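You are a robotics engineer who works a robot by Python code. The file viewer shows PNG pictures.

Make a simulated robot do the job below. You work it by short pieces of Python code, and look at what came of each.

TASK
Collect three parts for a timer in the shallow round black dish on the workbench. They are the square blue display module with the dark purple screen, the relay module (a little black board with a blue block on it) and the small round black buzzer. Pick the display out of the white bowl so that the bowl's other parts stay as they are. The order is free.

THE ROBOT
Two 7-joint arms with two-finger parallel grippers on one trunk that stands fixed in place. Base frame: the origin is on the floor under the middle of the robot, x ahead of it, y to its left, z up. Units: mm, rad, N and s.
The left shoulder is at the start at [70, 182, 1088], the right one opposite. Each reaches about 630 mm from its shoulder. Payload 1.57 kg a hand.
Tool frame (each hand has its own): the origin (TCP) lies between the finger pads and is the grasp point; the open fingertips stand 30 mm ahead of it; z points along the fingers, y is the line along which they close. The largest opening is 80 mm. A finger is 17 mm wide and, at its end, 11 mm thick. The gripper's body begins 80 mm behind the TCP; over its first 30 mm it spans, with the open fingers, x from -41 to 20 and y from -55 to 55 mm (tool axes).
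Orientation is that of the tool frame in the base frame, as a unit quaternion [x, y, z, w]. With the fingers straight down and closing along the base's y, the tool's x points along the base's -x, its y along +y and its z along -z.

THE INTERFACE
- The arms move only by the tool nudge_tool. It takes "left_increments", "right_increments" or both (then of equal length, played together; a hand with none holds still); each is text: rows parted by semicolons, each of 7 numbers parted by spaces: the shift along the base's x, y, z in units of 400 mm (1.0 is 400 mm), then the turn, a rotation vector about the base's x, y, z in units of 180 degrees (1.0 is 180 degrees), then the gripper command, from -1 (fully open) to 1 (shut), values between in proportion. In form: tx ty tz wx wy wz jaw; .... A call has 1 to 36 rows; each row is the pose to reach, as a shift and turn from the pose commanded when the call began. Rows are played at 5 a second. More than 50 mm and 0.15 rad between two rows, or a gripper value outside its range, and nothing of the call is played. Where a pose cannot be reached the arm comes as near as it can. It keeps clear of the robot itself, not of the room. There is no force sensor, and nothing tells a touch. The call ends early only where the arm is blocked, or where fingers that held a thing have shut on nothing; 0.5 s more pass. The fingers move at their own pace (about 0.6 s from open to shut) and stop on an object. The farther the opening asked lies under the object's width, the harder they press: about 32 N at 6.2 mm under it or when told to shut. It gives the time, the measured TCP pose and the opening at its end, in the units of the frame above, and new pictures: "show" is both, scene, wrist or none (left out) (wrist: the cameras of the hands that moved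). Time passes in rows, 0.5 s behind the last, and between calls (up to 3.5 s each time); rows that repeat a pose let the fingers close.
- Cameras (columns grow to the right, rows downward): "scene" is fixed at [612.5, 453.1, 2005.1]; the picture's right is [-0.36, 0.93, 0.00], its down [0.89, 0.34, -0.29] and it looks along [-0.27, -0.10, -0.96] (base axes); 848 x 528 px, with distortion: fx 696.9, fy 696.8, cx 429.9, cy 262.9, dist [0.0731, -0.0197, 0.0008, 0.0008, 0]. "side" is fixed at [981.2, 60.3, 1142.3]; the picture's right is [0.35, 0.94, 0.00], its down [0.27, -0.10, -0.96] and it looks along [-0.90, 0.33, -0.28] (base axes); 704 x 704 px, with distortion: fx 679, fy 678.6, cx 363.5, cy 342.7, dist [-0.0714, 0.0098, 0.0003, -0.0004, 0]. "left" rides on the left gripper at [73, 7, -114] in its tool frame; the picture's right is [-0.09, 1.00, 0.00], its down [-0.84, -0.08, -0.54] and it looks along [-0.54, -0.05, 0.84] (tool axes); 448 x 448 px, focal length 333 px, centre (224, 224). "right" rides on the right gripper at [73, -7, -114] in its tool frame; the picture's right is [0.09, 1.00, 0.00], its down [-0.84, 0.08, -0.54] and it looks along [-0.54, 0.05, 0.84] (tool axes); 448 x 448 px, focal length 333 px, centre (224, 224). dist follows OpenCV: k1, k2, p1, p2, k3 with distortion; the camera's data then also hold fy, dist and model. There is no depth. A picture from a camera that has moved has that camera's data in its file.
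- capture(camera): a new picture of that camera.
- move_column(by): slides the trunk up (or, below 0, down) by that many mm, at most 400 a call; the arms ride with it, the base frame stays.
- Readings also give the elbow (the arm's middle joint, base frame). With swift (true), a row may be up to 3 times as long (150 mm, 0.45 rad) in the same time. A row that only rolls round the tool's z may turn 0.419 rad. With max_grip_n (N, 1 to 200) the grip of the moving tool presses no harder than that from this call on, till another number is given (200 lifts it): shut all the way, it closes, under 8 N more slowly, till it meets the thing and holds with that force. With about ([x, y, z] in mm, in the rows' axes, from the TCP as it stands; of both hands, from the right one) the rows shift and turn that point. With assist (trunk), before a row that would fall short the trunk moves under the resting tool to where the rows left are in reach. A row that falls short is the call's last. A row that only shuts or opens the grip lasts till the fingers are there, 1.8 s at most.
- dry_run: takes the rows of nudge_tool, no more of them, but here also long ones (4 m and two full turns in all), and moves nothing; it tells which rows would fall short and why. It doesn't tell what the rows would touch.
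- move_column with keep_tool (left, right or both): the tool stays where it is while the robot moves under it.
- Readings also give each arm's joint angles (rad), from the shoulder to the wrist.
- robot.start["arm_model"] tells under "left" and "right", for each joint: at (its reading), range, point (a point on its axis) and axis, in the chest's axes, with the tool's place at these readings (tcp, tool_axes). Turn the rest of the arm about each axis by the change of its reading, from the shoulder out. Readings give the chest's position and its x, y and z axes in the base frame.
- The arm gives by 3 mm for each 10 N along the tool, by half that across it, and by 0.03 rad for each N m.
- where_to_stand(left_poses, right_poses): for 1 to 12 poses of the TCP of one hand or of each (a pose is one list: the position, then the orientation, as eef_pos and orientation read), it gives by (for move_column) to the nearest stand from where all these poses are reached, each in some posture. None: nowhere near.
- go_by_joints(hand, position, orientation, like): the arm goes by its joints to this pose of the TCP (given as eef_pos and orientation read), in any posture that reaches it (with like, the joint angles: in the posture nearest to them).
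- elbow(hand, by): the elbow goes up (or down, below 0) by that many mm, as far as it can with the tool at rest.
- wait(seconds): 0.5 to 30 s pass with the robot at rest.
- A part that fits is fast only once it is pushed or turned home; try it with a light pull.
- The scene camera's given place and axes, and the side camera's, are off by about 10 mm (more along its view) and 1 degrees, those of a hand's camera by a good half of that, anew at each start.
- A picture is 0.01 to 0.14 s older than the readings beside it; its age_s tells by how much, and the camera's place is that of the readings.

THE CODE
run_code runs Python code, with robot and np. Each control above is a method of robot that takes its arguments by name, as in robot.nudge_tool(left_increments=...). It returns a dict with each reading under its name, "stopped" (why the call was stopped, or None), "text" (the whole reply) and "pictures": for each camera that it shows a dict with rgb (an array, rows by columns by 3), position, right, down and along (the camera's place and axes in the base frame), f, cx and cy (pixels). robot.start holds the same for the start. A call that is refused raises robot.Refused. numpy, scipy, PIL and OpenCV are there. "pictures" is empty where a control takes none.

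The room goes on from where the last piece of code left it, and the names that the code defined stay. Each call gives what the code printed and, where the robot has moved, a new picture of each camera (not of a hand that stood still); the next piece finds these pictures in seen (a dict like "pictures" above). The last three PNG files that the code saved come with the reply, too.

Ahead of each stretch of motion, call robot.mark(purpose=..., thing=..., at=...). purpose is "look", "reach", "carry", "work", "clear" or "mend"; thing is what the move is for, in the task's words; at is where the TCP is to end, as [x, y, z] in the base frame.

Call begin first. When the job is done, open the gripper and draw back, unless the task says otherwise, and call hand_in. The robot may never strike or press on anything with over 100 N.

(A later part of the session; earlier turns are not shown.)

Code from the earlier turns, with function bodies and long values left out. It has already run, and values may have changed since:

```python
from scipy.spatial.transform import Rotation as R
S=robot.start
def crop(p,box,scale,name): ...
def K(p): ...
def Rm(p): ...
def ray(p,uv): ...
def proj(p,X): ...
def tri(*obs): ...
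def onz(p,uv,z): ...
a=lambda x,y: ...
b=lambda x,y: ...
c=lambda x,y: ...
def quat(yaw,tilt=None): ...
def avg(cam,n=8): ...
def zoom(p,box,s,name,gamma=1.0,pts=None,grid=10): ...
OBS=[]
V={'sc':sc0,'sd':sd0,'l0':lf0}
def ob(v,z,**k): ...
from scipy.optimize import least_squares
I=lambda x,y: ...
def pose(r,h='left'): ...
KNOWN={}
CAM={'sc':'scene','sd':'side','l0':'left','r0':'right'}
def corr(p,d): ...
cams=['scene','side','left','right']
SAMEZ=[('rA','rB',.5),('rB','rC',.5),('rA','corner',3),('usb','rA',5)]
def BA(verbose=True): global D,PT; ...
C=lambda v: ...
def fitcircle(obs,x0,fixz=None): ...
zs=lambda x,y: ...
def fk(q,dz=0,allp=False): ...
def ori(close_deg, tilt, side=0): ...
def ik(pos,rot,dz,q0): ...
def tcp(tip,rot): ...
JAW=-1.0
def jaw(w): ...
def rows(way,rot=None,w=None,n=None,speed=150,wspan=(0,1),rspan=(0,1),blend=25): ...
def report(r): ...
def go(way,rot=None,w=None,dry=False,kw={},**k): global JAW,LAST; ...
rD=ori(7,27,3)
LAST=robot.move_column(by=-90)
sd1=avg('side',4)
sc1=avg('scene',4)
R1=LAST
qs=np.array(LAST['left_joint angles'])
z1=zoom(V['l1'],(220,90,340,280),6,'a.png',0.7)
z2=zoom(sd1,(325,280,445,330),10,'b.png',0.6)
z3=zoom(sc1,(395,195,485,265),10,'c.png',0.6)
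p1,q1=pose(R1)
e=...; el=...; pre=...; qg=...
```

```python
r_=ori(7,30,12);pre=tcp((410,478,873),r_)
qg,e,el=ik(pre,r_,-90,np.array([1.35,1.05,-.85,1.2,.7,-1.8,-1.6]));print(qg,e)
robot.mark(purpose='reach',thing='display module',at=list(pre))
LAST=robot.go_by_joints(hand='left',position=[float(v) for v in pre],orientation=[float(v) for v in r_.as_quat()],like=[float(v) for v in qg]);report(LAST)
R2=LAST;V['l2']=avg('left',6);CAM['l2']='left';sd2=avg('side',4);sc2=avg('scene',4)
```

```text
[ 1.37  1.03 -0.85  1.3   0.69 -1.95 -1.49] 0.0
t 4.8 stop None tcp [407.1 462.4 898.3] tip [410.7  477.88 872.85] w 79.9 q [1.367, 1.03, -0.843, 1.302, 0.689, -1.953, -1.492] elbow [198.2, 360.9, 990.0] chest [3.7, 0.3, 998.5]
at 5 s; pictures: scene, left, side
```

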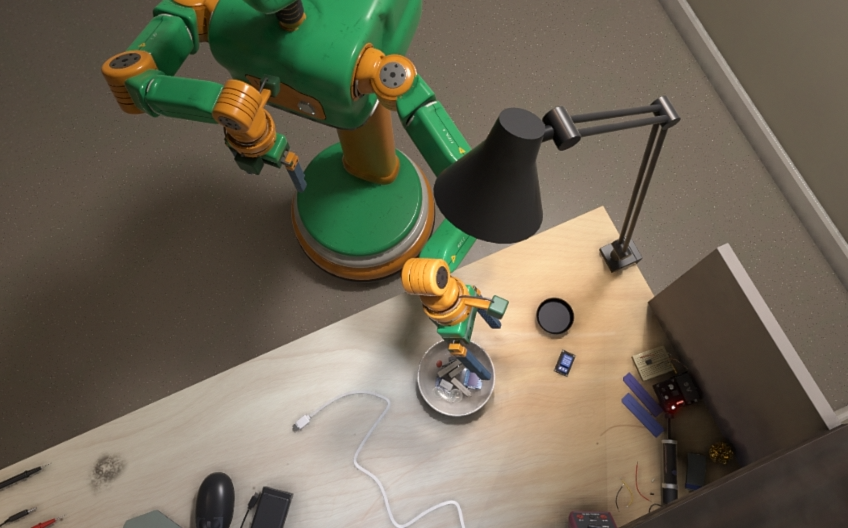

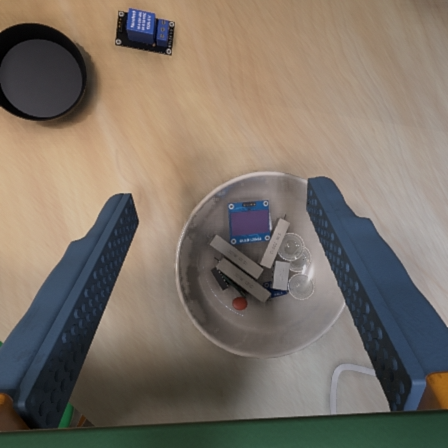

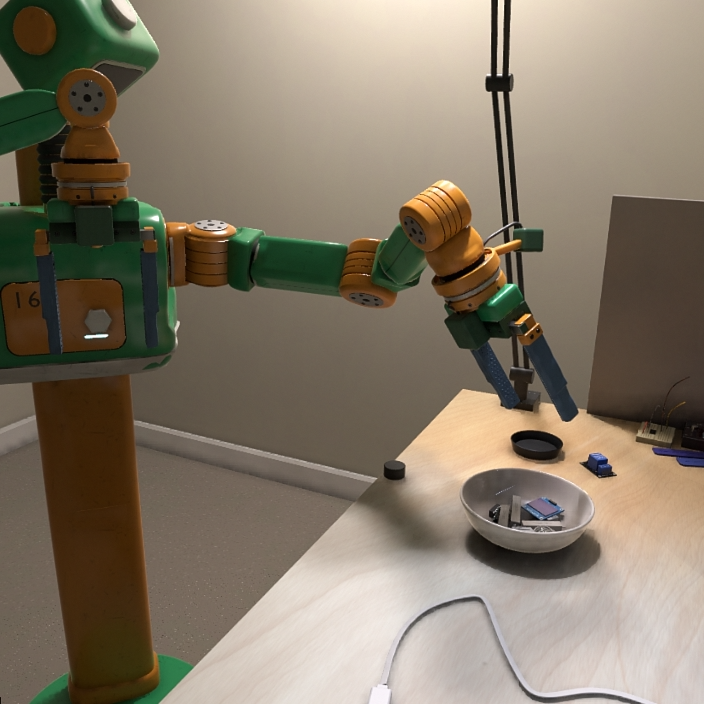

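```python
pp=proj(C('l2'),[PT[n] for n in PT if n[0] in 'rbds'])
z1=zoom(V['l2'],(200,190,320,315),9,'a.png',0.75,pp)
z2=zoom(V['l2'],(100,0,190,65),13,'b.png',0.5,pp)
p2,q2=pose(R2)
z3=zoom(sd2,(490,370,590,430),11,'c.png',0.5,proj(C('sd'),p2+q2.apply([(x,y,30) for x in (-8,8) for y in (-40.5,40.5)])))
```

```text
at 5 s; pictures: a.png, b.png, c.png
```

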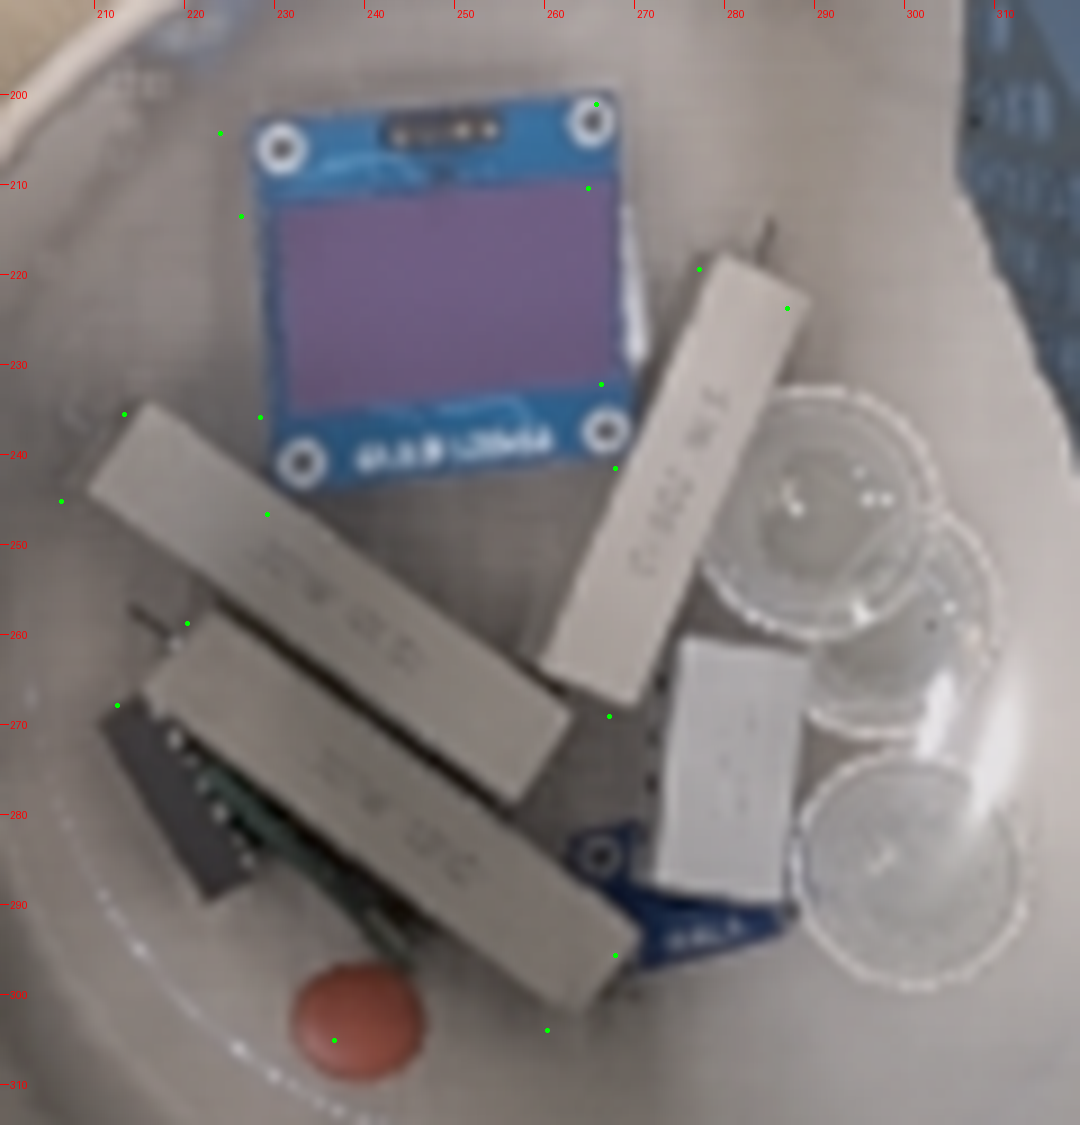

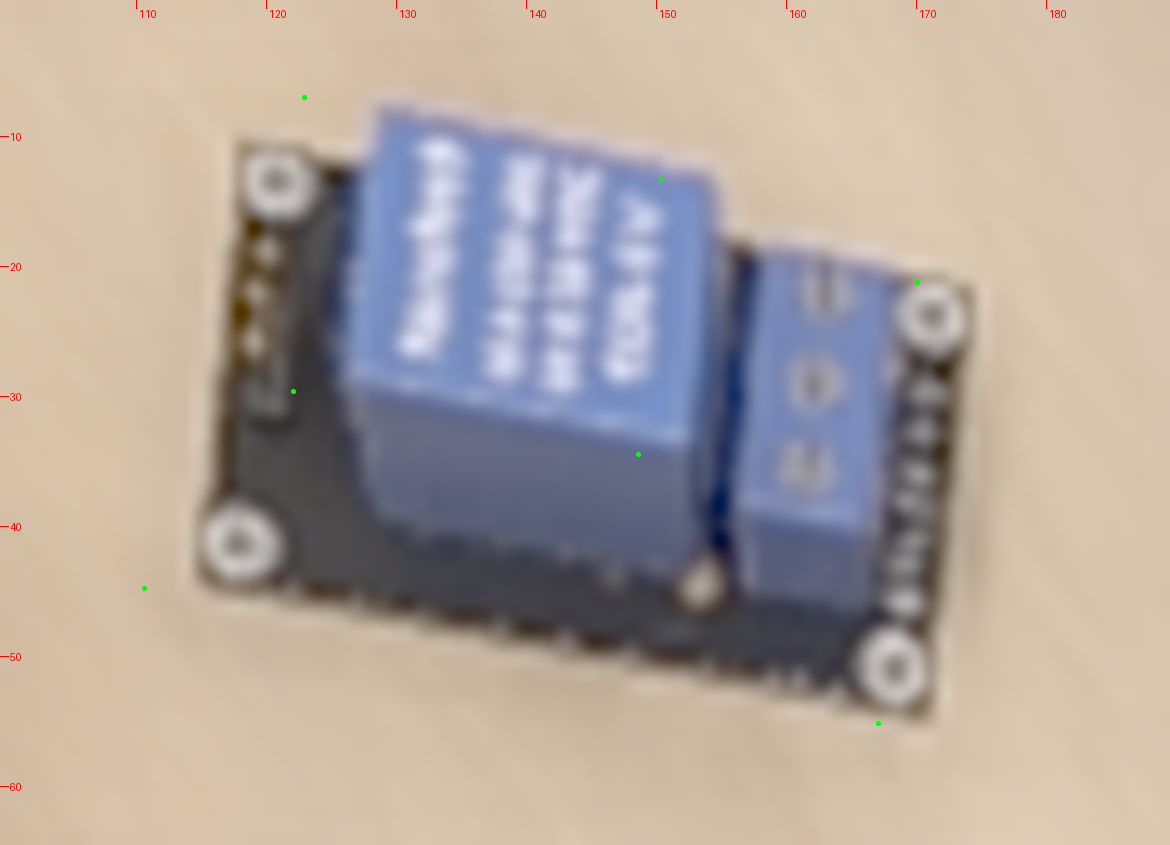

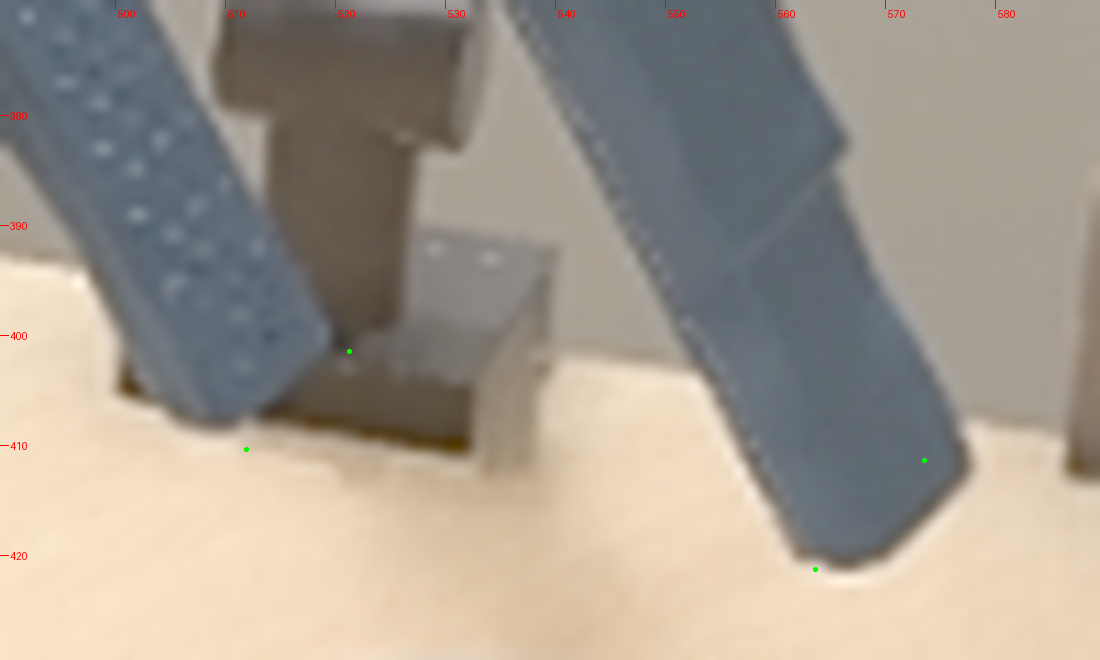

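```python
ob('l2',z1,dD=(249,119),dC=(617,88),sD=(278,210),sC=(610,178),sB=(623,380),sA=(294,416),r1a=(87,489),r1b=(150,401),r2a=(140,690),r2b=(212,606),r2c=(577,1015),r2d=(643,935),r3a=(722,251),r3b=(811,296),r3c=(630,707),r3d=(540,665),red=(358,1021),hD=(282,149),hC=(592,121),hB=(606,431),hA=(303,463),r1c=(512,803),r1d=(571,716))
ob('l2',z2,rA=(198,580),rB=(932,716),rC=(975,287),rD=(237,143),bA=(343,375),bB=(686,443),bC=(714,174),bD=(376,103),tA=(738,508),tB=(864,530),tC=(895,268),tD=(765,245))
zsb=lambda x,y:(480+x/14-.5,485+y/14-.5)
ob('sd',zsb,hA=(615,296),hB=(859,468),hC=(1140,342),hD=(888,182),r1c=(430,498),r1d=(553,522),r3d=(588,495))
ob('sd',zs,tA=(1082,498),tB=(1122,527),tC=(1231,511),tD=(1195,483))
# stations
ST={0:S,1:R1,2:R2}; VST={'l0':0,'l1':1,'l2':2}
TOBS=[] # (station, view, (sx,sy), uv)
mp={'1':(1,-1),'2':(-1,-1),'3':(1,1),'4':(-1,1)}
for v,n,uv in list(OBS):
    if n in ('t1','t2','t3','t4','v2','v3','v4'):
        TOBS.append((0 if n[0]=='t' else 1,v,mp[n[1]],uv));OBS.remove((v,n,uv))
TOBS+=[(2,'sd',(1,-1),z3(336,335)),(2,'sd',(-1,-1),z3(230,432)),(2,'sd',(-1,1),z3(800,560))]
def BA(show=''):
    global D,PT,SP,FG,CV
    cnt={}
    for v,n,uv in OBS: cnt.setdefault(n,[]).append((V[v],uv))
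    names=[n for n in cnt if len(cnt[n])>1 or n in KNOWN]
    X0=np.array([PT[n] if n in PT else tri(*cnt[n])[0] for n in names]); idx={n:i for i,n in enumerate(names)}
    byv={}
    for v,n,uv in OBS:
        if n in idx: byv.setdefault(v,[]).append((idx[n],uv))
    sig=np.array([[8,8,15,15,15,15]]*2+[[4,4,6,9,9,9]]*2,float); ns=len(ST)
    def f(x,det=False):
        global SP,CV
        d=x[:24].reshape(4,6);fg=x[24:26];sd_=x[26:26+6*ns].reshape(ns,6);X=x[26+6*ns:].reshape(-1,3)
        r=[(d/sig).ravel(),(sd_/[.7,.7,.7,2.5,2.5,2.5]).ravel(),fg/0.7]
        SP={};CV={}
        for k,s in enumerate(ST):
            p,q=pose(ST[s]);SP[s]=(p+sd_[k,:3],R.from_rotvec(sd_[k,3:]/1000)*q)
        for v in V:
            cv=corr(V[v],d[cams.index(CAM[v])])
            if v in VST:
                p,q=pose(ST[VST[v]]);pn,qn=SP[VST[v]];dq=qn*q.inv()
                cv['position']=pn+dq.apply(cv['position']-p)
                for a_ in ('right','down','along'): cv[a_]=dq.apply(cv[a_])
            CV[v]=cv
        for v,l in byv.items():
            e=(proj(CV[v],X[[i for i,_ in l]])-np.array([u for _,u in l])); r.append(e.ravel()/0.45)
            if det: print(v,'rms',np.sqrt((e**2).mean()).round(2),[(names[i],e[k].round(1)) for k,(i,_) in enumerate(l) if np.abs(e[k]).max()>1.0])
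        for s,v,(sx,sy),uv in TOBS:
            p,q=SP[s];e=proj(CV[v],p+q.apply([sx*(8+fg[0]),sy*(ST[s]['left_grip_width']/2+fg[1]),30]))[0]-uv; r.append(e/0.6)
            if det and np.abs(e).max()>.8: print('tool',s,v,sx,sy,e)
        for n,(k,s) in KNOWN.items():
            if n in idx: r.append((X[idx[n]]-k)/s)
        r.append([(X[idx[a_],2]-X[idx[b_],2])/s for a_,b_,s in SAMEZ])
        return np.concatenate(r)
    s=least_squares(f,np.r_[np.zeros(26+6*ns),X0.ravel()],loss='soft_l1',f_scale=2,max_nfev=30)
    f(s.x,True)
    D=dict(zip(cams,s.x[:24].reshape(4,6)));FG=s.x[24:26];PT=dict(zip(names,s.x[26+6*ns:].reshape(-1,3)))
    for k in D: print(k,D[k])
    print('finger',FG);print(s.x[26:26+6*ns].reshape(ns,6))
    for n in sorted(PT):
        if n[0] in show: print(n,PT[n])
C=lambda v:CV[v]
BA('rbdsht')
```

```text
sd rms 0.14 []
sc rms 0.3 [('sB', array([-0.6, -1.1]))]
l0 rms 0.15 []
r0 rms 0.02 []
l1 rms 0.23 []
l2 rms 0.12 []
scene [-1.33  4.09 -8.6  -8.48 -2.77  6.01]
side [ -0.99   1.42   9.6    4.28   4.7  -23.61]
left [ 3.32 -4.76  3.77  0.83 -0.59  1.31]
right [-0.96  0.26  0.34 -0.64 -2.91  0.89]
finger [-0.03  0.99]
[[ 0.02  0.05 -0.04  2.84  0.09 -0.34]
 [ 0.01  0.02 -0.25 -2.82 -0.42 -0.2 ]
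 [-0.22 -0.04  0.19  0.07  0.91  0.11]]
bA [351.77 601.76 776.52]
bB [370.42 600.36 776.89]
bC [371.35 615.46 776.76]
bD [352.86 617.01 776.39]
buz [298.89 360.23 774.09]
dA [436.13 447.56 777.14]
dB [466.68 452.26 777.09]
dC [462.19 484.06 780.44]
dD [430.32 479.98 779.73]
hA [436.76 450.86 777.  ]
hB [463.72 454.41 776.65]
hC [460.18 481.29 780.14]
hD [433.19 477.61 780.05]
r1a [417.8  448.58 780.78]
r1b [422.91 456.   779.94]
r1c [456.84 421.71 776.64]
r1d [461.92 429.24 776.05]
r2a [423.83 430.83 775.29]
r2b [429.56 438.18 776.16]
r2c [462.85 403.38 777.95]
r2d [468.18 410.55 779.46]
r3a [473.71 470.33 775.92]
r3b [482.12 466.82 776.03]
r3c [467.56 430.13 775.49]
r3d [459.06 433.78 775.8 ]
rA [341.76 596.98 761.29]
rB [384.15 594.16 761.34]
rC [385.86 619.8  761.37]
rD [342.95 623.07 759.91]
red [445.44 400.5  769.8 ]
sA [435.37 455.27 779.36]
sB [464.33 459.28 779.36]
sC [461.8  476.47 781.  ]
sD [432.86 472.53 780.9 ]
tA [373.04 599.98 771.41]
tB [380.19 599.72 771.24]
tC [381.32 614.42 771.55]
tD [374.03 614.96 771.35]
at 5 s; pictures: none, as the robot has not moved
```

```python
dc=np.mean([PT[k] for k in ('hA','hB','hC','hD')],0)
uu=(PT['hB']+PT['hC']-PT['hA']-PT['hD']);uu/=np.linalg.norm(uu)
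vv=(PT['hD']+PT['hC']-PT['hA']-PT['hB']);vv/=np.linalg.norm(vv)
print(dc,uu,vv,np.degrees(np.arctan2(uu[1],uu[0])))
def dgrasp(r,v0=-2.5,z0=776.0):
    cn=dc+vv*v0;cn[2]=z0
    return cn-r.apply([-8,0,30])
for cd,tl,sl in [(7.5,33,1.5),(7,32,2),(6.5,30,2.5),(6,30,3),(6,28,3),(5.5,28,4)]:
    r=ori(cd,tl,sl);g=dgrasp(r)
    print(cd,tl,sl,np.linalg.norm(g-r.apply([0,0,210])-[72.5,182,998.5]).round(1))
    go([g-r.apply([0,0,35]),g],r,36,dry=True,n=14)
print(fk(LAST['left_joint angles'],-90)[0],LAST['left_eef_pos'],LAST['chest axes'])
```

```text
[448.46 466.04 778.46] [ 0.99  0.13 -0.  ] [-0.13  0.98  0.12] 7.64907084108321
7.5 33 1.5 418.5
every row is in reach
7 32 2 416.5
every row is in reach
6.5 30 2.5 415.6
every row is in reach
6 30 3 412.9
every row is in reach
6 28 3 415.0
every row is in reach
5.5 28 4 410.7
every row is in reach
[403.77 460.6  899.31] [407.1, 462.4, 898.3] [[1.0, 0.0, -0.0026], [0.0, 1.0, -0.0022], [0.0026, 0.0022, 1.0]]
at 5 s; pictures: scene, side
```

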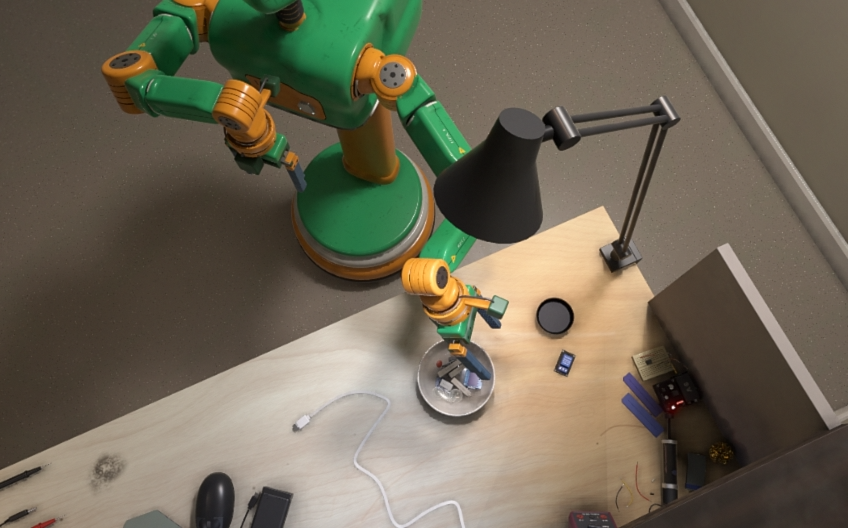

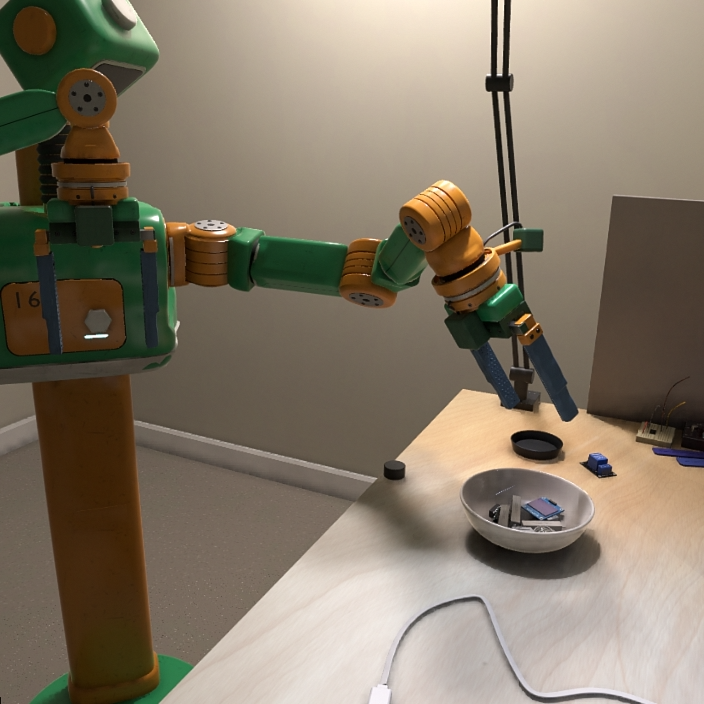

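```python
rD=ori(7,32,2);gD=dgrasp(rD);ax=rD.apply([0,0,1])
robot.mark(purpose='reach',thing='display module',at=list(gD))
go([gD-ax*60,gD-ax*18],rD,36,n=12,wspan=(0,.6),rspan=(0,.7))
def station(k,n=6):
    ST[k]=LAST;V['l%d'%k]=avg('left',n);CAM['l%d'%k]='left';VST['l%d'%k]=k
    CV['l%d'%k]=corr(V['l%d'%k],D['left']);return avg('side',n)
def tips(r=None,pq=None):
    r=r or LAST;p,q=pq or pose(r);w=r['left_grip_width']/2
    return p+q.apply([(x,y,30) for x in (-8,8) for y in (-w,w)])
sd3=station(3)
z1=zoom(V['l3'],(160,140,290,260),9,'a.png',0.7,proj(C('l3'),[PT[n] for n in PT if n[0] in 'rdsh']+list(tips())))
z2=zoom(sd3,(490,465,575,535),14,'b.png',0.6,proj(C('sd'),tips()))
```

```text
t 7.5 stop None tcp [450.2 444.  820.4] tip [449.01 459.87 794.97] w 35.6 q [1.4, 0.63, -0.995, 0.627, 0.536, -1.696, -1.6] elbow [256.9, 295.7, 976.5] chest [4.1, -0.0, 998.5]
 err [ 0.7  -0.88 -0.52] [-0.05  0.34 -0.05]
at 8 s; pictures: scene, left, side, a.png, b.png
```

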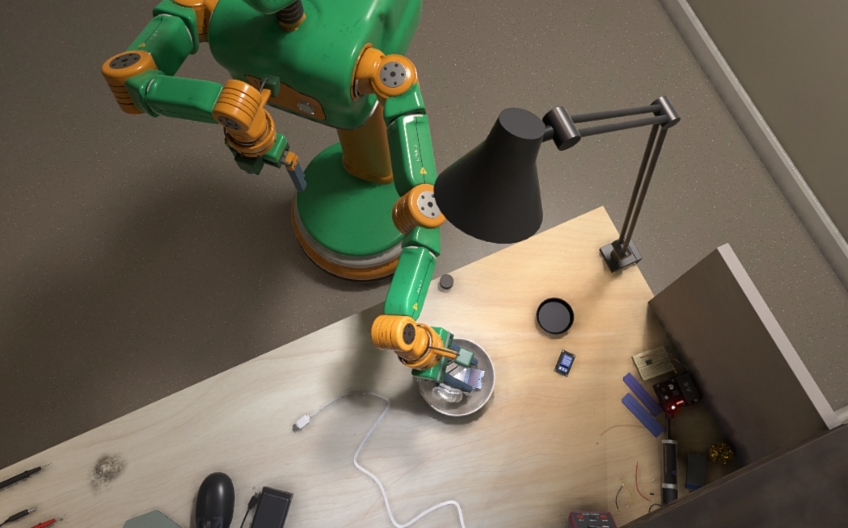

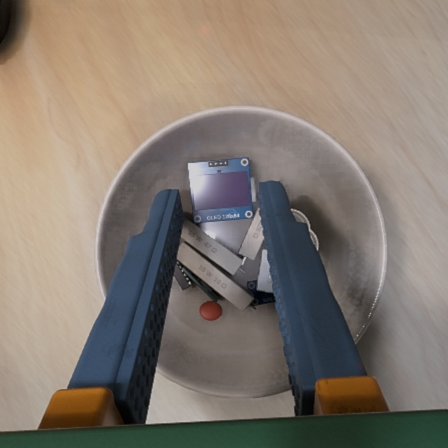

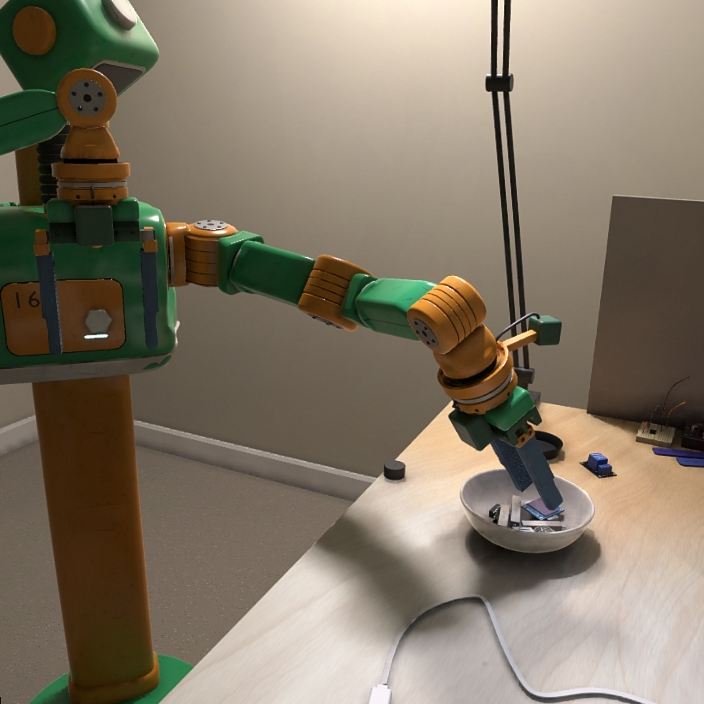

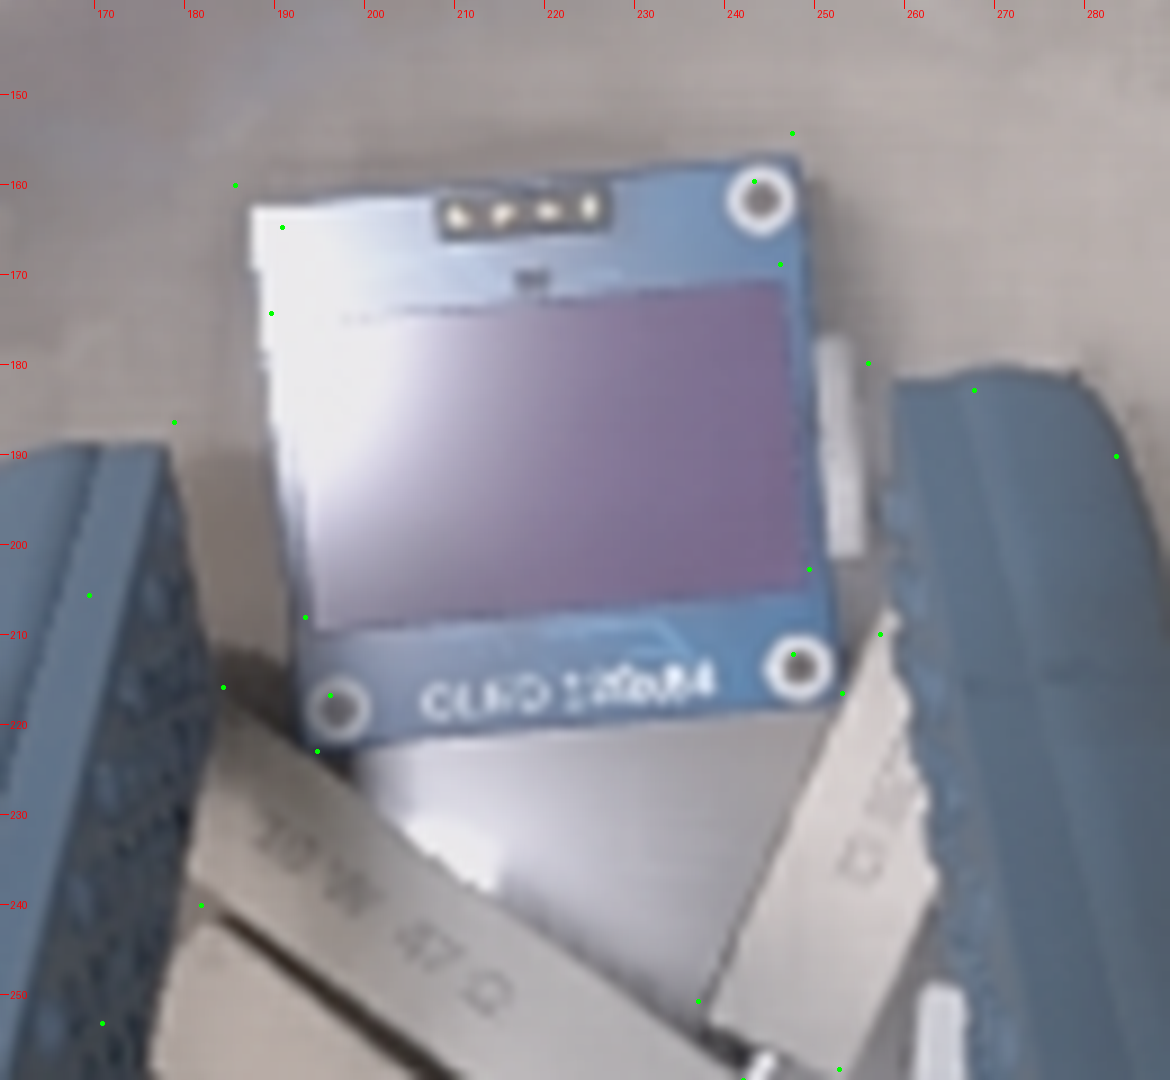

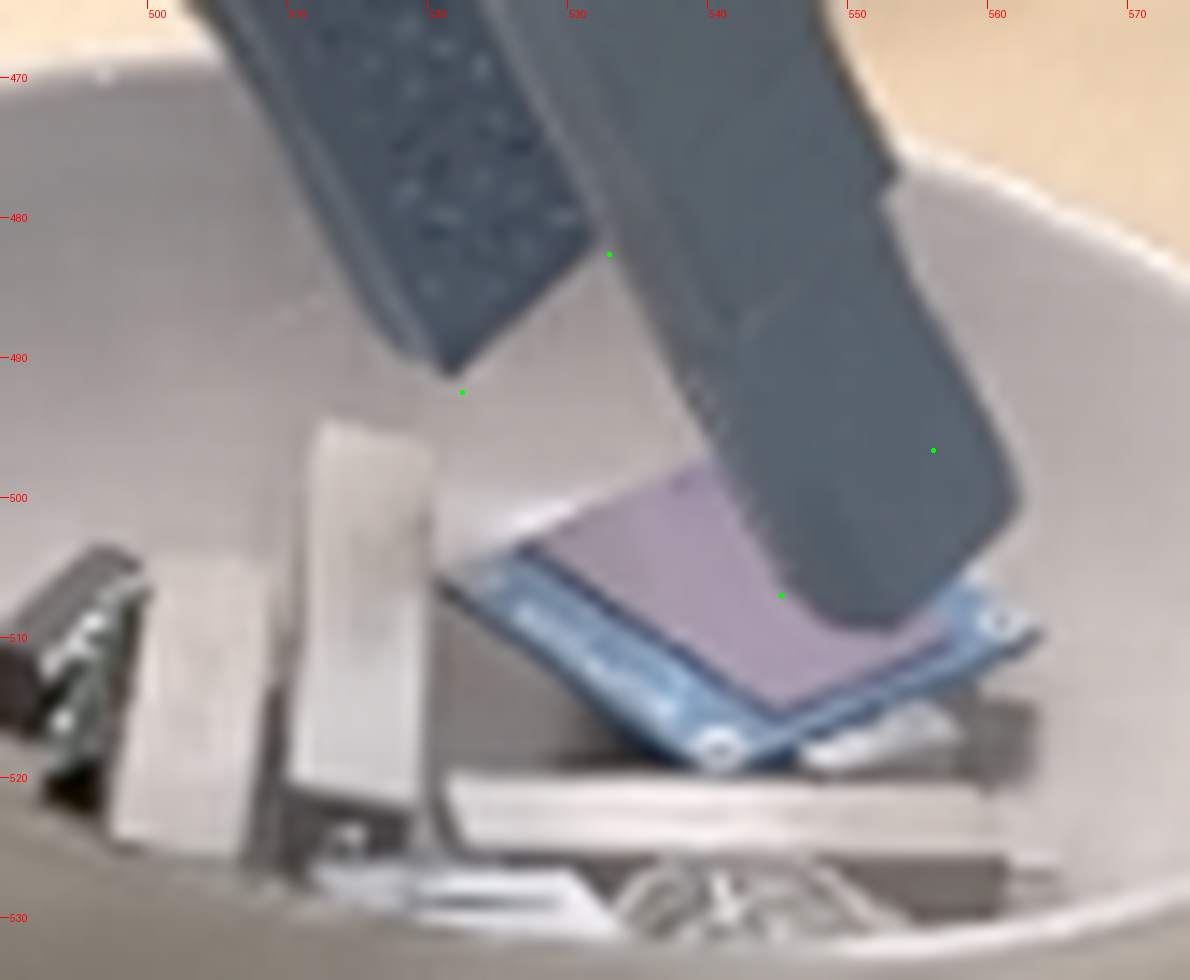

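```python
ob('l3',z1,dD=(249,206),dC=(799,154),sC=(781,280),sB=(808,590),sA=(314,633),hC=(761,199),hB=(799,667),hA=(337,709),r3d=(706,1019),wA=(864,554),wB=(843,336),dA=(304,752),dB=(843,704))
ob('sd',zsb,wA=(972,489),wB=(1100,450))
TOBS+=[(3,'sd',(1,-1),z2(602,240)),(3,'sd',(-1,-1),z2(452,380)),(3,'l3',(1,-1),z1(166,443)),(3,'l3',(1,1),z1(892,381))]
BA('dshw')
p,q=SP[3]
for n in ('dA','dB','dC','dD','wA','wB','r3a','r1b'): print(n,q.inv().apply(PT[n]-p))
print(tips(pq=SP[3]))
```

```text
sd rms 0.15 []
sc rms 0.32 [('sB', array([-0.7, -1.2]))]
l0 rms 0.16 []
r0 rms 0.02 []
l1 rms 0.23 []
l2 rms 0.13 []
l3 rms 0.12 []
tool 0 l0 1 1 [0.26 1.17]
tool 3 l3 1 -1 [-0.85 -1.12]
tool 3 l3 1 1 [-0.25 -1.04]
scene [-1.08  4.52 -9.18 -8.   -3.04  6.57]
side [ -1.29   1.37   9.31   4.14   4.93 -22.83]
left [ 3.26 -5.17  3.39 -0.24 -0.82  0.86]
right [-1.03  0.35  0.33 -0.91 -3.13  1.  ]
finger [-0.2   1.03]
[[ 0.02  0.04 -0.07  2.62  0.19 -0.5 ]
 [ 0.04 -0.06 -0.3  -3.09 -0.44 -0.4 ]
 [-0.06 -0.31 -0.02 -0.46  0.9  -0.35]
 [-0.16  0.4   0.26  0.56 -0.02  0.55]]
dA [434.99 448.08 776.13]
dB [466.52 452.28 776.67]
dC [462.32 483.79 780.17]
dD [430.57 479.68 779.37]
hA [436.8  450.69 776.76]
hB [463.83 454.3  776.42]
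hC [460.28 481.11 779.89]
hD [433.23 477.42 779.79]
sA [435.47 455.07 779.11]
sB [464.19 458.92 779.13]
sC [461.71 476.35 780.75]
sD [432.9  472.34 780.65]
wA [467.49 461.29 775.36]
wB [465.67 474.1  775.1 ]
dA [-18.73 -15.78  40.28]
dB [-18.65  16.04  40.79]
dC [10.16 15.8  54.67]
dD [ 10.04 -16.22  54.44]
wA [-11.89  18.06  46.63]
wB [-1.06 17.8  53.7 ]
r3a [-5.06 25.39 50.77]
r1b [ -8.94 -26.7   41.82]
[[432.12 451.4  790.47]
 [467.44 455.73 791.51]
 [430.23 464.84 798.95]
 [465.55 469.16 799.99]]
at 8 s; pictures: none, as the robot has not moved
```

```python
go([pose(LAST)[0]+np.array([-1.0,10.35,-15.3])],None,None,n=5)
sd4=station(4)
z1=zoom(V['l4'],(150,140,290,260),8,'a.png',0.7,proj(C('l4'),[PT[n] for n in PT if n[0] in 'rdshw']+list(tips())))
z2=zoom(sd4,(500,475,580,535),15,'b.png',0.6,proj(C('sd'),tips()))
print(tips())
```

```text
t 9.4 stop None tcp [448.4 456.1 806.1] tip [447.25 472.   780.69] w 35.4 q [1.372, 0.637, -0.991, 0.581, 0.534, -1.628, -1.616] elbow [256.7, 296.6, 974.3] chest [4.1, 0.1, 998.5]
 err [-0.8   1.75  1.  ] None
[[430.63 463.15 775.91]
 [465.75 467.42 776.98]
 [428.74 476.58 784.4 ]
 [463.86 480.85 785.47]]
at 9 s; pictures: scene, left, side, a.png, b.png
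```

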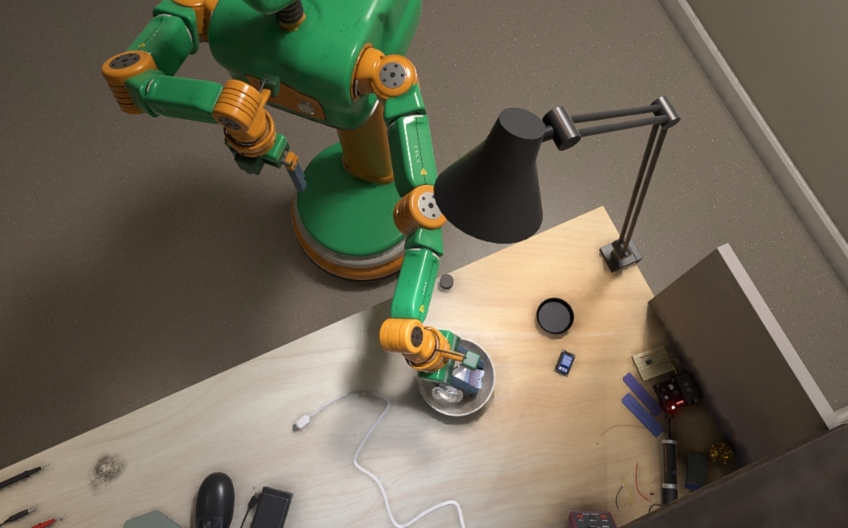

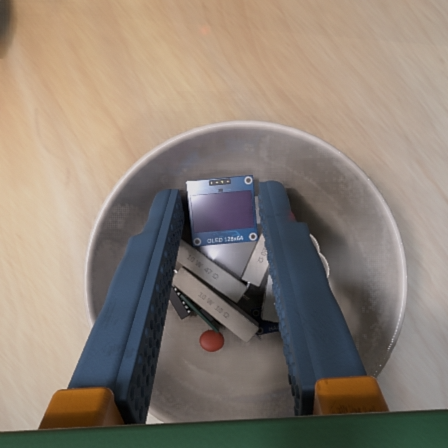

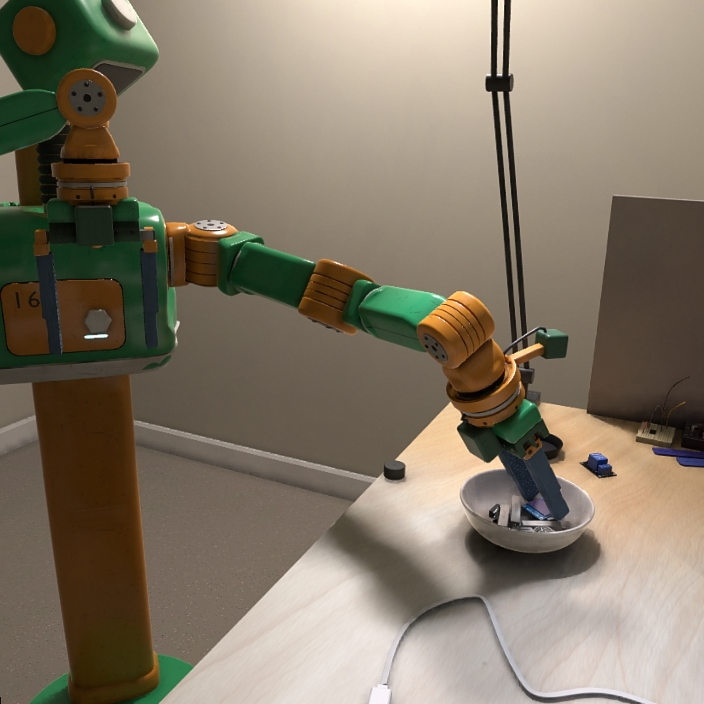

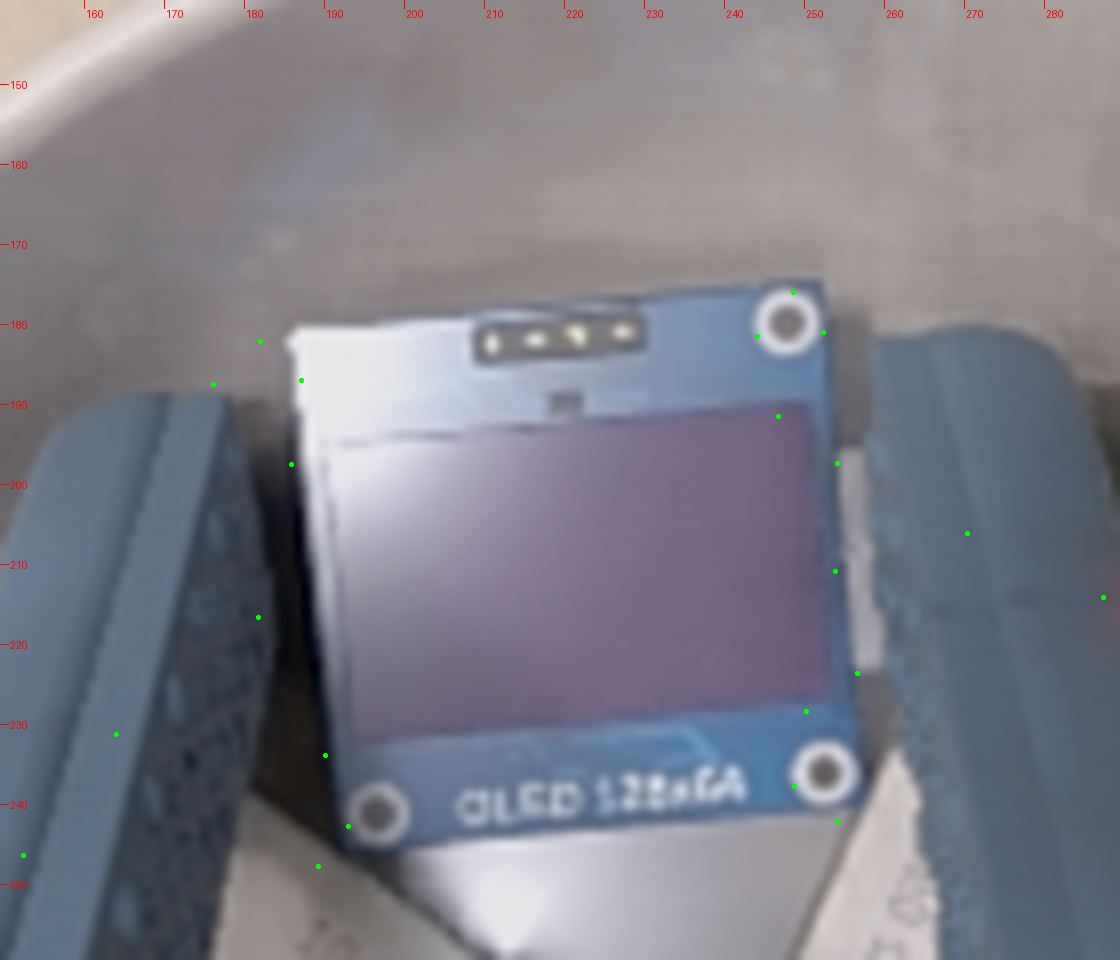

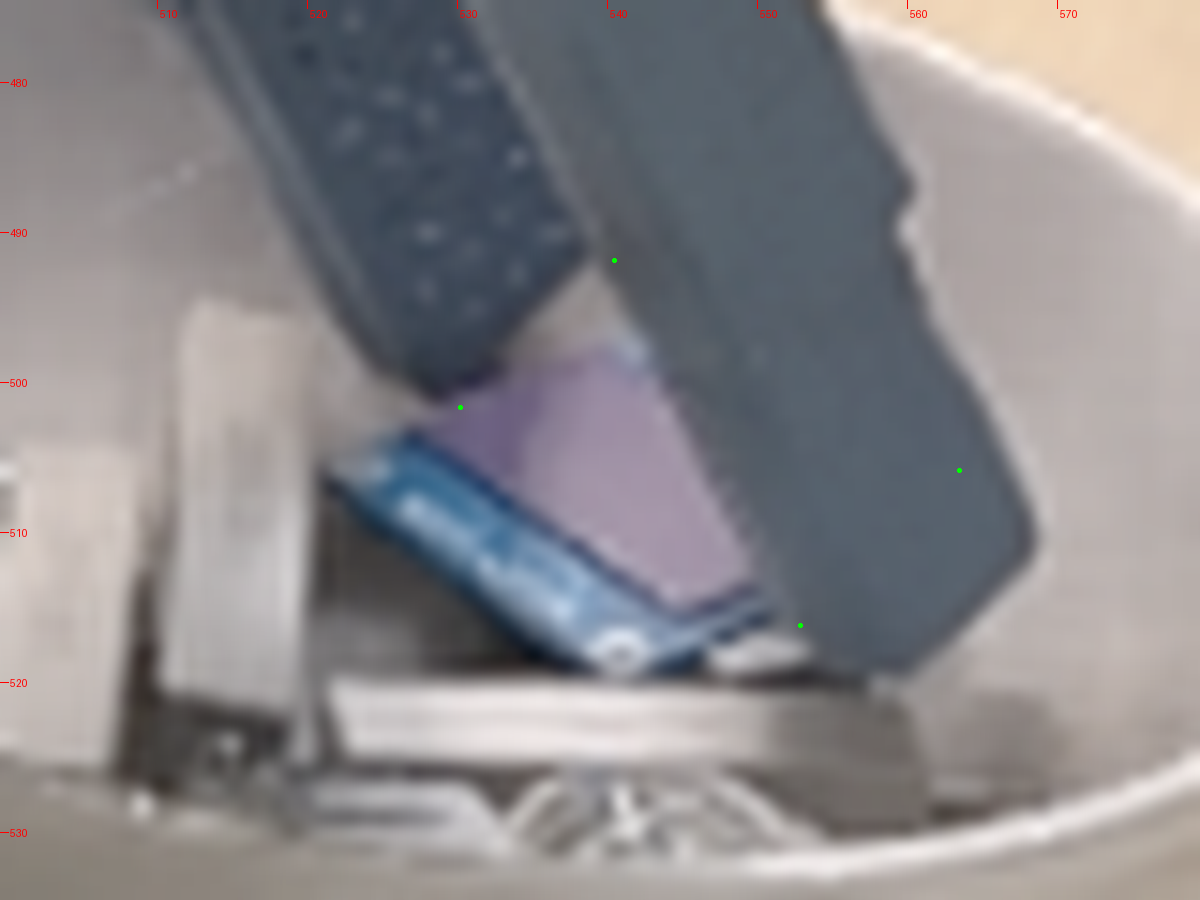

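```python
ob('l4',z1,dD=(288,329),dC=(822,279),sC=(807,401),sB=(834,697),sA=(353,744),sD=(322,448),hC=(786,322),hB=(824,773),hA=(378,814),wA=(886,667),wB=(866,449),dB=(868,807))
TOBS+=[(4,'sd',(1,-1),z2(597,252)),(4,'l4',(1,-1),z1(228,394)),(4,'l4',(1,1),z1(872,337)),(4,'l4',(-1,-1),z1(276,615))]
BA('dhw')
p,q=SP[4]
for n in ('dA','dB','dC','dD','wA','wB','r3a','r1b'): print(n,q.inv().apply(PT[n]-p))
print(tips(pq=SP[4]))
dc=np.mean([PT[k] for k in ('hA','hB','hC','hD')],0);nn=np.cross(uu,vv)
print((tips(pq=SP[4])-dc)@np.c_[uu,vv,nn])
```

```text
sd rms 0.15 []
sc rms 0.32 [('sB', array([-0.7, -1.2]))]
l0 rms 0.15 []
r0 rms 0.02 []
l1 rms 0.22 []
l2 rms 0.14 []
l3 rms 0.14 []
l4 rms 0.11 []
tool 0 l0 1 -1 [1.69 0.8 ]
tool 0 l0 -1 -1 [1.81 0.25]
tool 0 l0 1 1 [0.74 1.35]
tool 3 sd -1 -1 [ 0.95 -0.19]
tool 3 l3 1 -1 [ 0.4  -0.97]
tool 3 l3 1 1 [ 0.34 -0.85]
tool 4 sd 1 -1 [-0.84 -0.04]
tool 4 l4 1 -1 [-2.61 -0.51]
tool 4 l4 1 1 [-3.18 -0.11]
tool 4 l4 -1 -1 [-3.23  0.18]
scene [ -1.76   4.34 -10.39  -8.22  -2.35   6.22]
side [ -1.34   1.14   8.63   3.71   5.07 -23.49]
left [ 2.46 -5.08  3.17  0.47  1.57  1.35]
right [-1.03  0.32  0.35 -0.82 -3.15  0.98]
finger [-0.24  0.9 ]
[[ 0.11  0.05 -0.04  2.04 -0.15 -0.7 ]
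 [ 0.11  0.01 -0.32 -3.02 -0.6  -0.62]
 [ 0.15 -0.08  0.   -0.    0.56  0.09]
 [ 0.34  0.69  0.35  0.8  -0.43  0.81]
 [-1.12 -0.5  -0.11 -0.16  0.44 -0.46]]
dA [435.09 448.4  775.96]
dB [466.76 452.65 776.55]
dC [462.46 484.19 780.04]
dD [430.66 480.07 779.21]
hA [436.94 451.02 776.59]
hB [464.03 454.64 776.28]
hC [460.43 481.54 779.75]
hD [433.32 477.81 779.63]
wA [467.68 461.45 775.34]
wB [465.87 474.53 774.97]
dA [-20.54 -13.86  22.1 ]
dB [-20.38  18.09  22.63]
dC [ 8.45 17.72 36.56]
dD [  8.29 -14.36  36.3 ]
wA [-13.74  20.02  28.28]
wB [-2.75 19.79 35.6 ]
r3a [-6.77 27.36 32.65]
r1b [-10.73 -24.81  23.66]
[[429.5  462.65 775.8 ]
 [464.63 466.9  776.86]
 [427.62 476.08 784.29]
 [462.75 480.34 785.35]]
[[-19.48  -1.31  -2.21]
 [ 15.9   -1.58  -0.94]
 [-19.59  13.17   4.59]
 [ 15.78  12.9    5.86]]
at 9 s; pictures: none, as the robot has not moved
```

```python
for v,k in VST.items():
    p,q=pose(ST[k]);print(v,q.inv().apply(V[v]['position']-p),(q.inv()*R.from_matrix(Rm(V[v]))).as_rotvec()*1000)
r=robot.capture(camera='left');print(r['text']);print(LAST['text'])
```

```text
l0 [  73.92    5.42 -114.16] [-433.17 -475.32 1611.39]
l1 [  74.01    7.62 -112.47] [-433.68 -475.43 1612.55]
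l2 [  73.82    5.94 -114.43] [-432.27 -476.44 1611.54]
l3 [  72.71    5.86 -114.57] [-432.37 -474.44 1611.89]
l4 [  73.09    7.28 -114.74] [-433.89 -474.48 1611.89]
taken
time: 9.4
left_eef_pos: [448.4, 456.1, 806.1]
left_orientation: [0.634, 0.722, 0.194, -0.197]
left_grip_width: 35.4
left_joint angles: [1.372, 0.637, -0.991, 0.581, 0.534, -1.628, -1.616]
left_elbow: [256.7, 296.6, 974.3]
right_eef_pos: [275.4, 45.7, 966.9]
right_orientation: [0.0, 1.0, -0.001, -0.001]
right_grip_width: 79.9
right_joint angles: [2.044, -0.08, -1.255, 1.381, -1.134, 1.899, -1.531]
right_elbow: [257.8, -142.6, 1104.1]
left joints allow a turn about the tool's z of: [1.396, -4.887]
trunk travel left (down, up): [-636.0, 304.0]
chest position: [4.1, 0.1, 998.5]
chest axes: [[1.0, 0.0, -0.003], [0.0, 1.0, -0.002], [0.003, 0.002, 1.0]]
at 9 s; pictures: none, as the robot has not moved
```

```python
MT=np.array([73.3,6.7,-114.1]);MR=R.from_rotvec(np.array([-433.1,-475.2,1611.85])/1000)
def fromcam(r,pic):
    q=R.from_matrix(Rm(pic))*MR.inv();r=dict(r);r['left_eef_pos']=pic['position']-q.apply(MT);r['left_orientation']=q.as_quat();return r
for v,k in VST.items(): ST[k]=fromcam(ST[k],V[v])
LAST=ST[4]
def station(k,n=6):
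    global LAST
    V['l%d'%k]=avg('left',n);LAST=fromcam(LAST,V['l%d'%k]);ST[k]=LAST;CAM['l%d'%k]='left';VST['l%d'%k]=k
    CV['l%d'%k]=corr(V['l%d'%k],D['left']);print('cam-derived tcp',pose(LAST)[0]);return avg('side',n)
BA('dhwrbt')
p,q=SP[4]
for n in ('dA','dB','dC','dD','wA','wB','r3a','r1b'): print(n,q.inv().apply(PT[n]-p))
print(tips(pq=SP[4]))
dc=np.mean([PT[k] for k in ('hA','hB','hC','hD')],0)
print((tips(pq=SP[4])-dc)@np.c_[uu,vv,nn])
```

```text
sd rms 0.15 []
sc rms 0.32 [('sB', array([-0.7, -1.2]))]
l0 rms 0.15 []
r0 rms 0.01 []
l1 rms 0.15 []
l2 rms 0.13 []
l3 rms 0.14 []
l4 rms 0.11 []
tool 4 l4 -1 -1 [-0.42  1.33]
scene [  0.19   1.85  -8.6  -10.01  -3.81   5.95]
side [ -1.53   0.21  10.01   2.2    4.96 -24.34]
left [ 1.56 -4.77  3.31  2.14  2.64  1.07]
right [-0.95  0.07  0.45 -0.06 -2.92  0.75]
finger [-0.06  0.95]
[[ 0.36  0.71 -0.41  1.32 -0.09 -0.96]
 [-0.36 -0.5   0.42 -0.57 -0.16  0.6 ]
 [ 0.29 -0.23 -0.28 -0.35  0.48 -0.03]
 [ 0.47  0.69  0.34  0.58 -0.34  0.64]
 [-0.98 -0.52 -0.06 -0.11  0.41 -0.28]]
bA [351.22 601.97 775.9 ]
bB [369.89 600.58 776.31]
bC [370.82 615.71 776.19]
bD [352.3  617.24 775.76]
buz [298.34 359.91 773.36]
dA [434.52 448.33 775.96]
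dB [466.16 452.58 776.61]
dC [461.86 484.09 780.1 ]
dD [430.08 479.96 779.25]
hA [436.37 450.94 776.61]
hB [463.43 454.57 776.33]
hC [459.83 481.44 779.8 ]
hD [432.77 477.68 779.65]
r1a [417.36 448.63 780.35]
r1b [422.48 456.06 779.52]
r1c [456.46 421.74 776.3 ]
r1d [461.55 429.27 775.72]
r2a [423.42 430.86 774.86]
r2b [429.15 438.22 775.76]
r2c [462.48 403.39 777.64]
r2d [467.8  410.57 779.19]
r3a [473.34 470.42 775.63]
r3b [481.76 466.91 775.76]
r3c [467.2  430.17 775.19]
r3d [458.84 433.66 775.5 ]
rA [341.25 597.19 760.65]
rB [383.67 594.4  760.74]
rC [385.38 620.06 760.79]
rD [342.45 623.24 759.36]
red [445.09 400.49 769.37]
tA [372.53 600.2  770.82]
tB [379.69 599.95 770.67]
tC [380.81 614.67 770.99]
tD [373.51 615.21 770.77]
wA [467.08 461.37 775.4 ]
wB [465.27 474.45 775.04]
dA [-20.3  -15.29  22.77]
dB [-20.12  16.63  23.27]
dC [ 8.68 16.25 37.18]
dD [  8.51 -15.8   36.91]
wA [-13.49  18.56  28.92]
wB [-2.5  18.33 36.23]
r3a [-6.52 25.87 33.29]
r1b [-10.51 -26.21  24.3 ]
[[430.41 462.2  776.28]
 [465.54 466.45 777.38]
 [428.52 475.63 784.77]
 [463.65 479.88 785.86]]
[[-18.05  -1.8   -1.7 ]
 [ 17.32  -2.07  -0.39]
 [-18.18  12.68   5.1 ]
 [ 17.2   12.41   6.41]]
at 9 s; pictures: none, as the robot has not moved
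```

```python
def raw(rws,**kw):
    global LAST,JAW
    LAST=robot.nudge_tool(left_increments='; '.join(' '.join('%.6f'%v for v in [*(np.array(r[:3])/400),0,0,0,r[3]]) for r in rws),**kw);JAW=rws[-1][3];report(LAST)
raw([(0.3,0,-1.5,JAW),(0.3,0,-1.5,JAW),(0.3,0,-1.5,1)],max_grip_n=10)
sd5=station(5)
z1=zoom(V['l5'],(150,140,290,260),8,'a.png',0.7,proj(C('l5'),[PT[n] for n in PT if n[0] in 'rdshw']))
z2=zoom(sd5,(500,475,580,535),15,'b.png',0.6,proj(C('sd'),tips()))
print(tips())
```

```text
t 10.6 stop None tcp [447.6 455.6 806.1] tip [446.49 471.47 780.67] w 31.5 q [1.379, 0.621, -0.993, 0.548, 0.531, -1.614, -1.623] elbow [258.2, 293.8, 974.0] chest [2.4, 1.5, 998.5]
cam-derived tcp [447.75 455.09 804.36]
[[431.88 462.33 774.23]
 [463.14 466.11 775.14]
 [430.01 475.77 782.7 ]
 [461.26 479.56 783.6 ]]
at 11 s; pictures: scene, left, side, a.png, b.png
```

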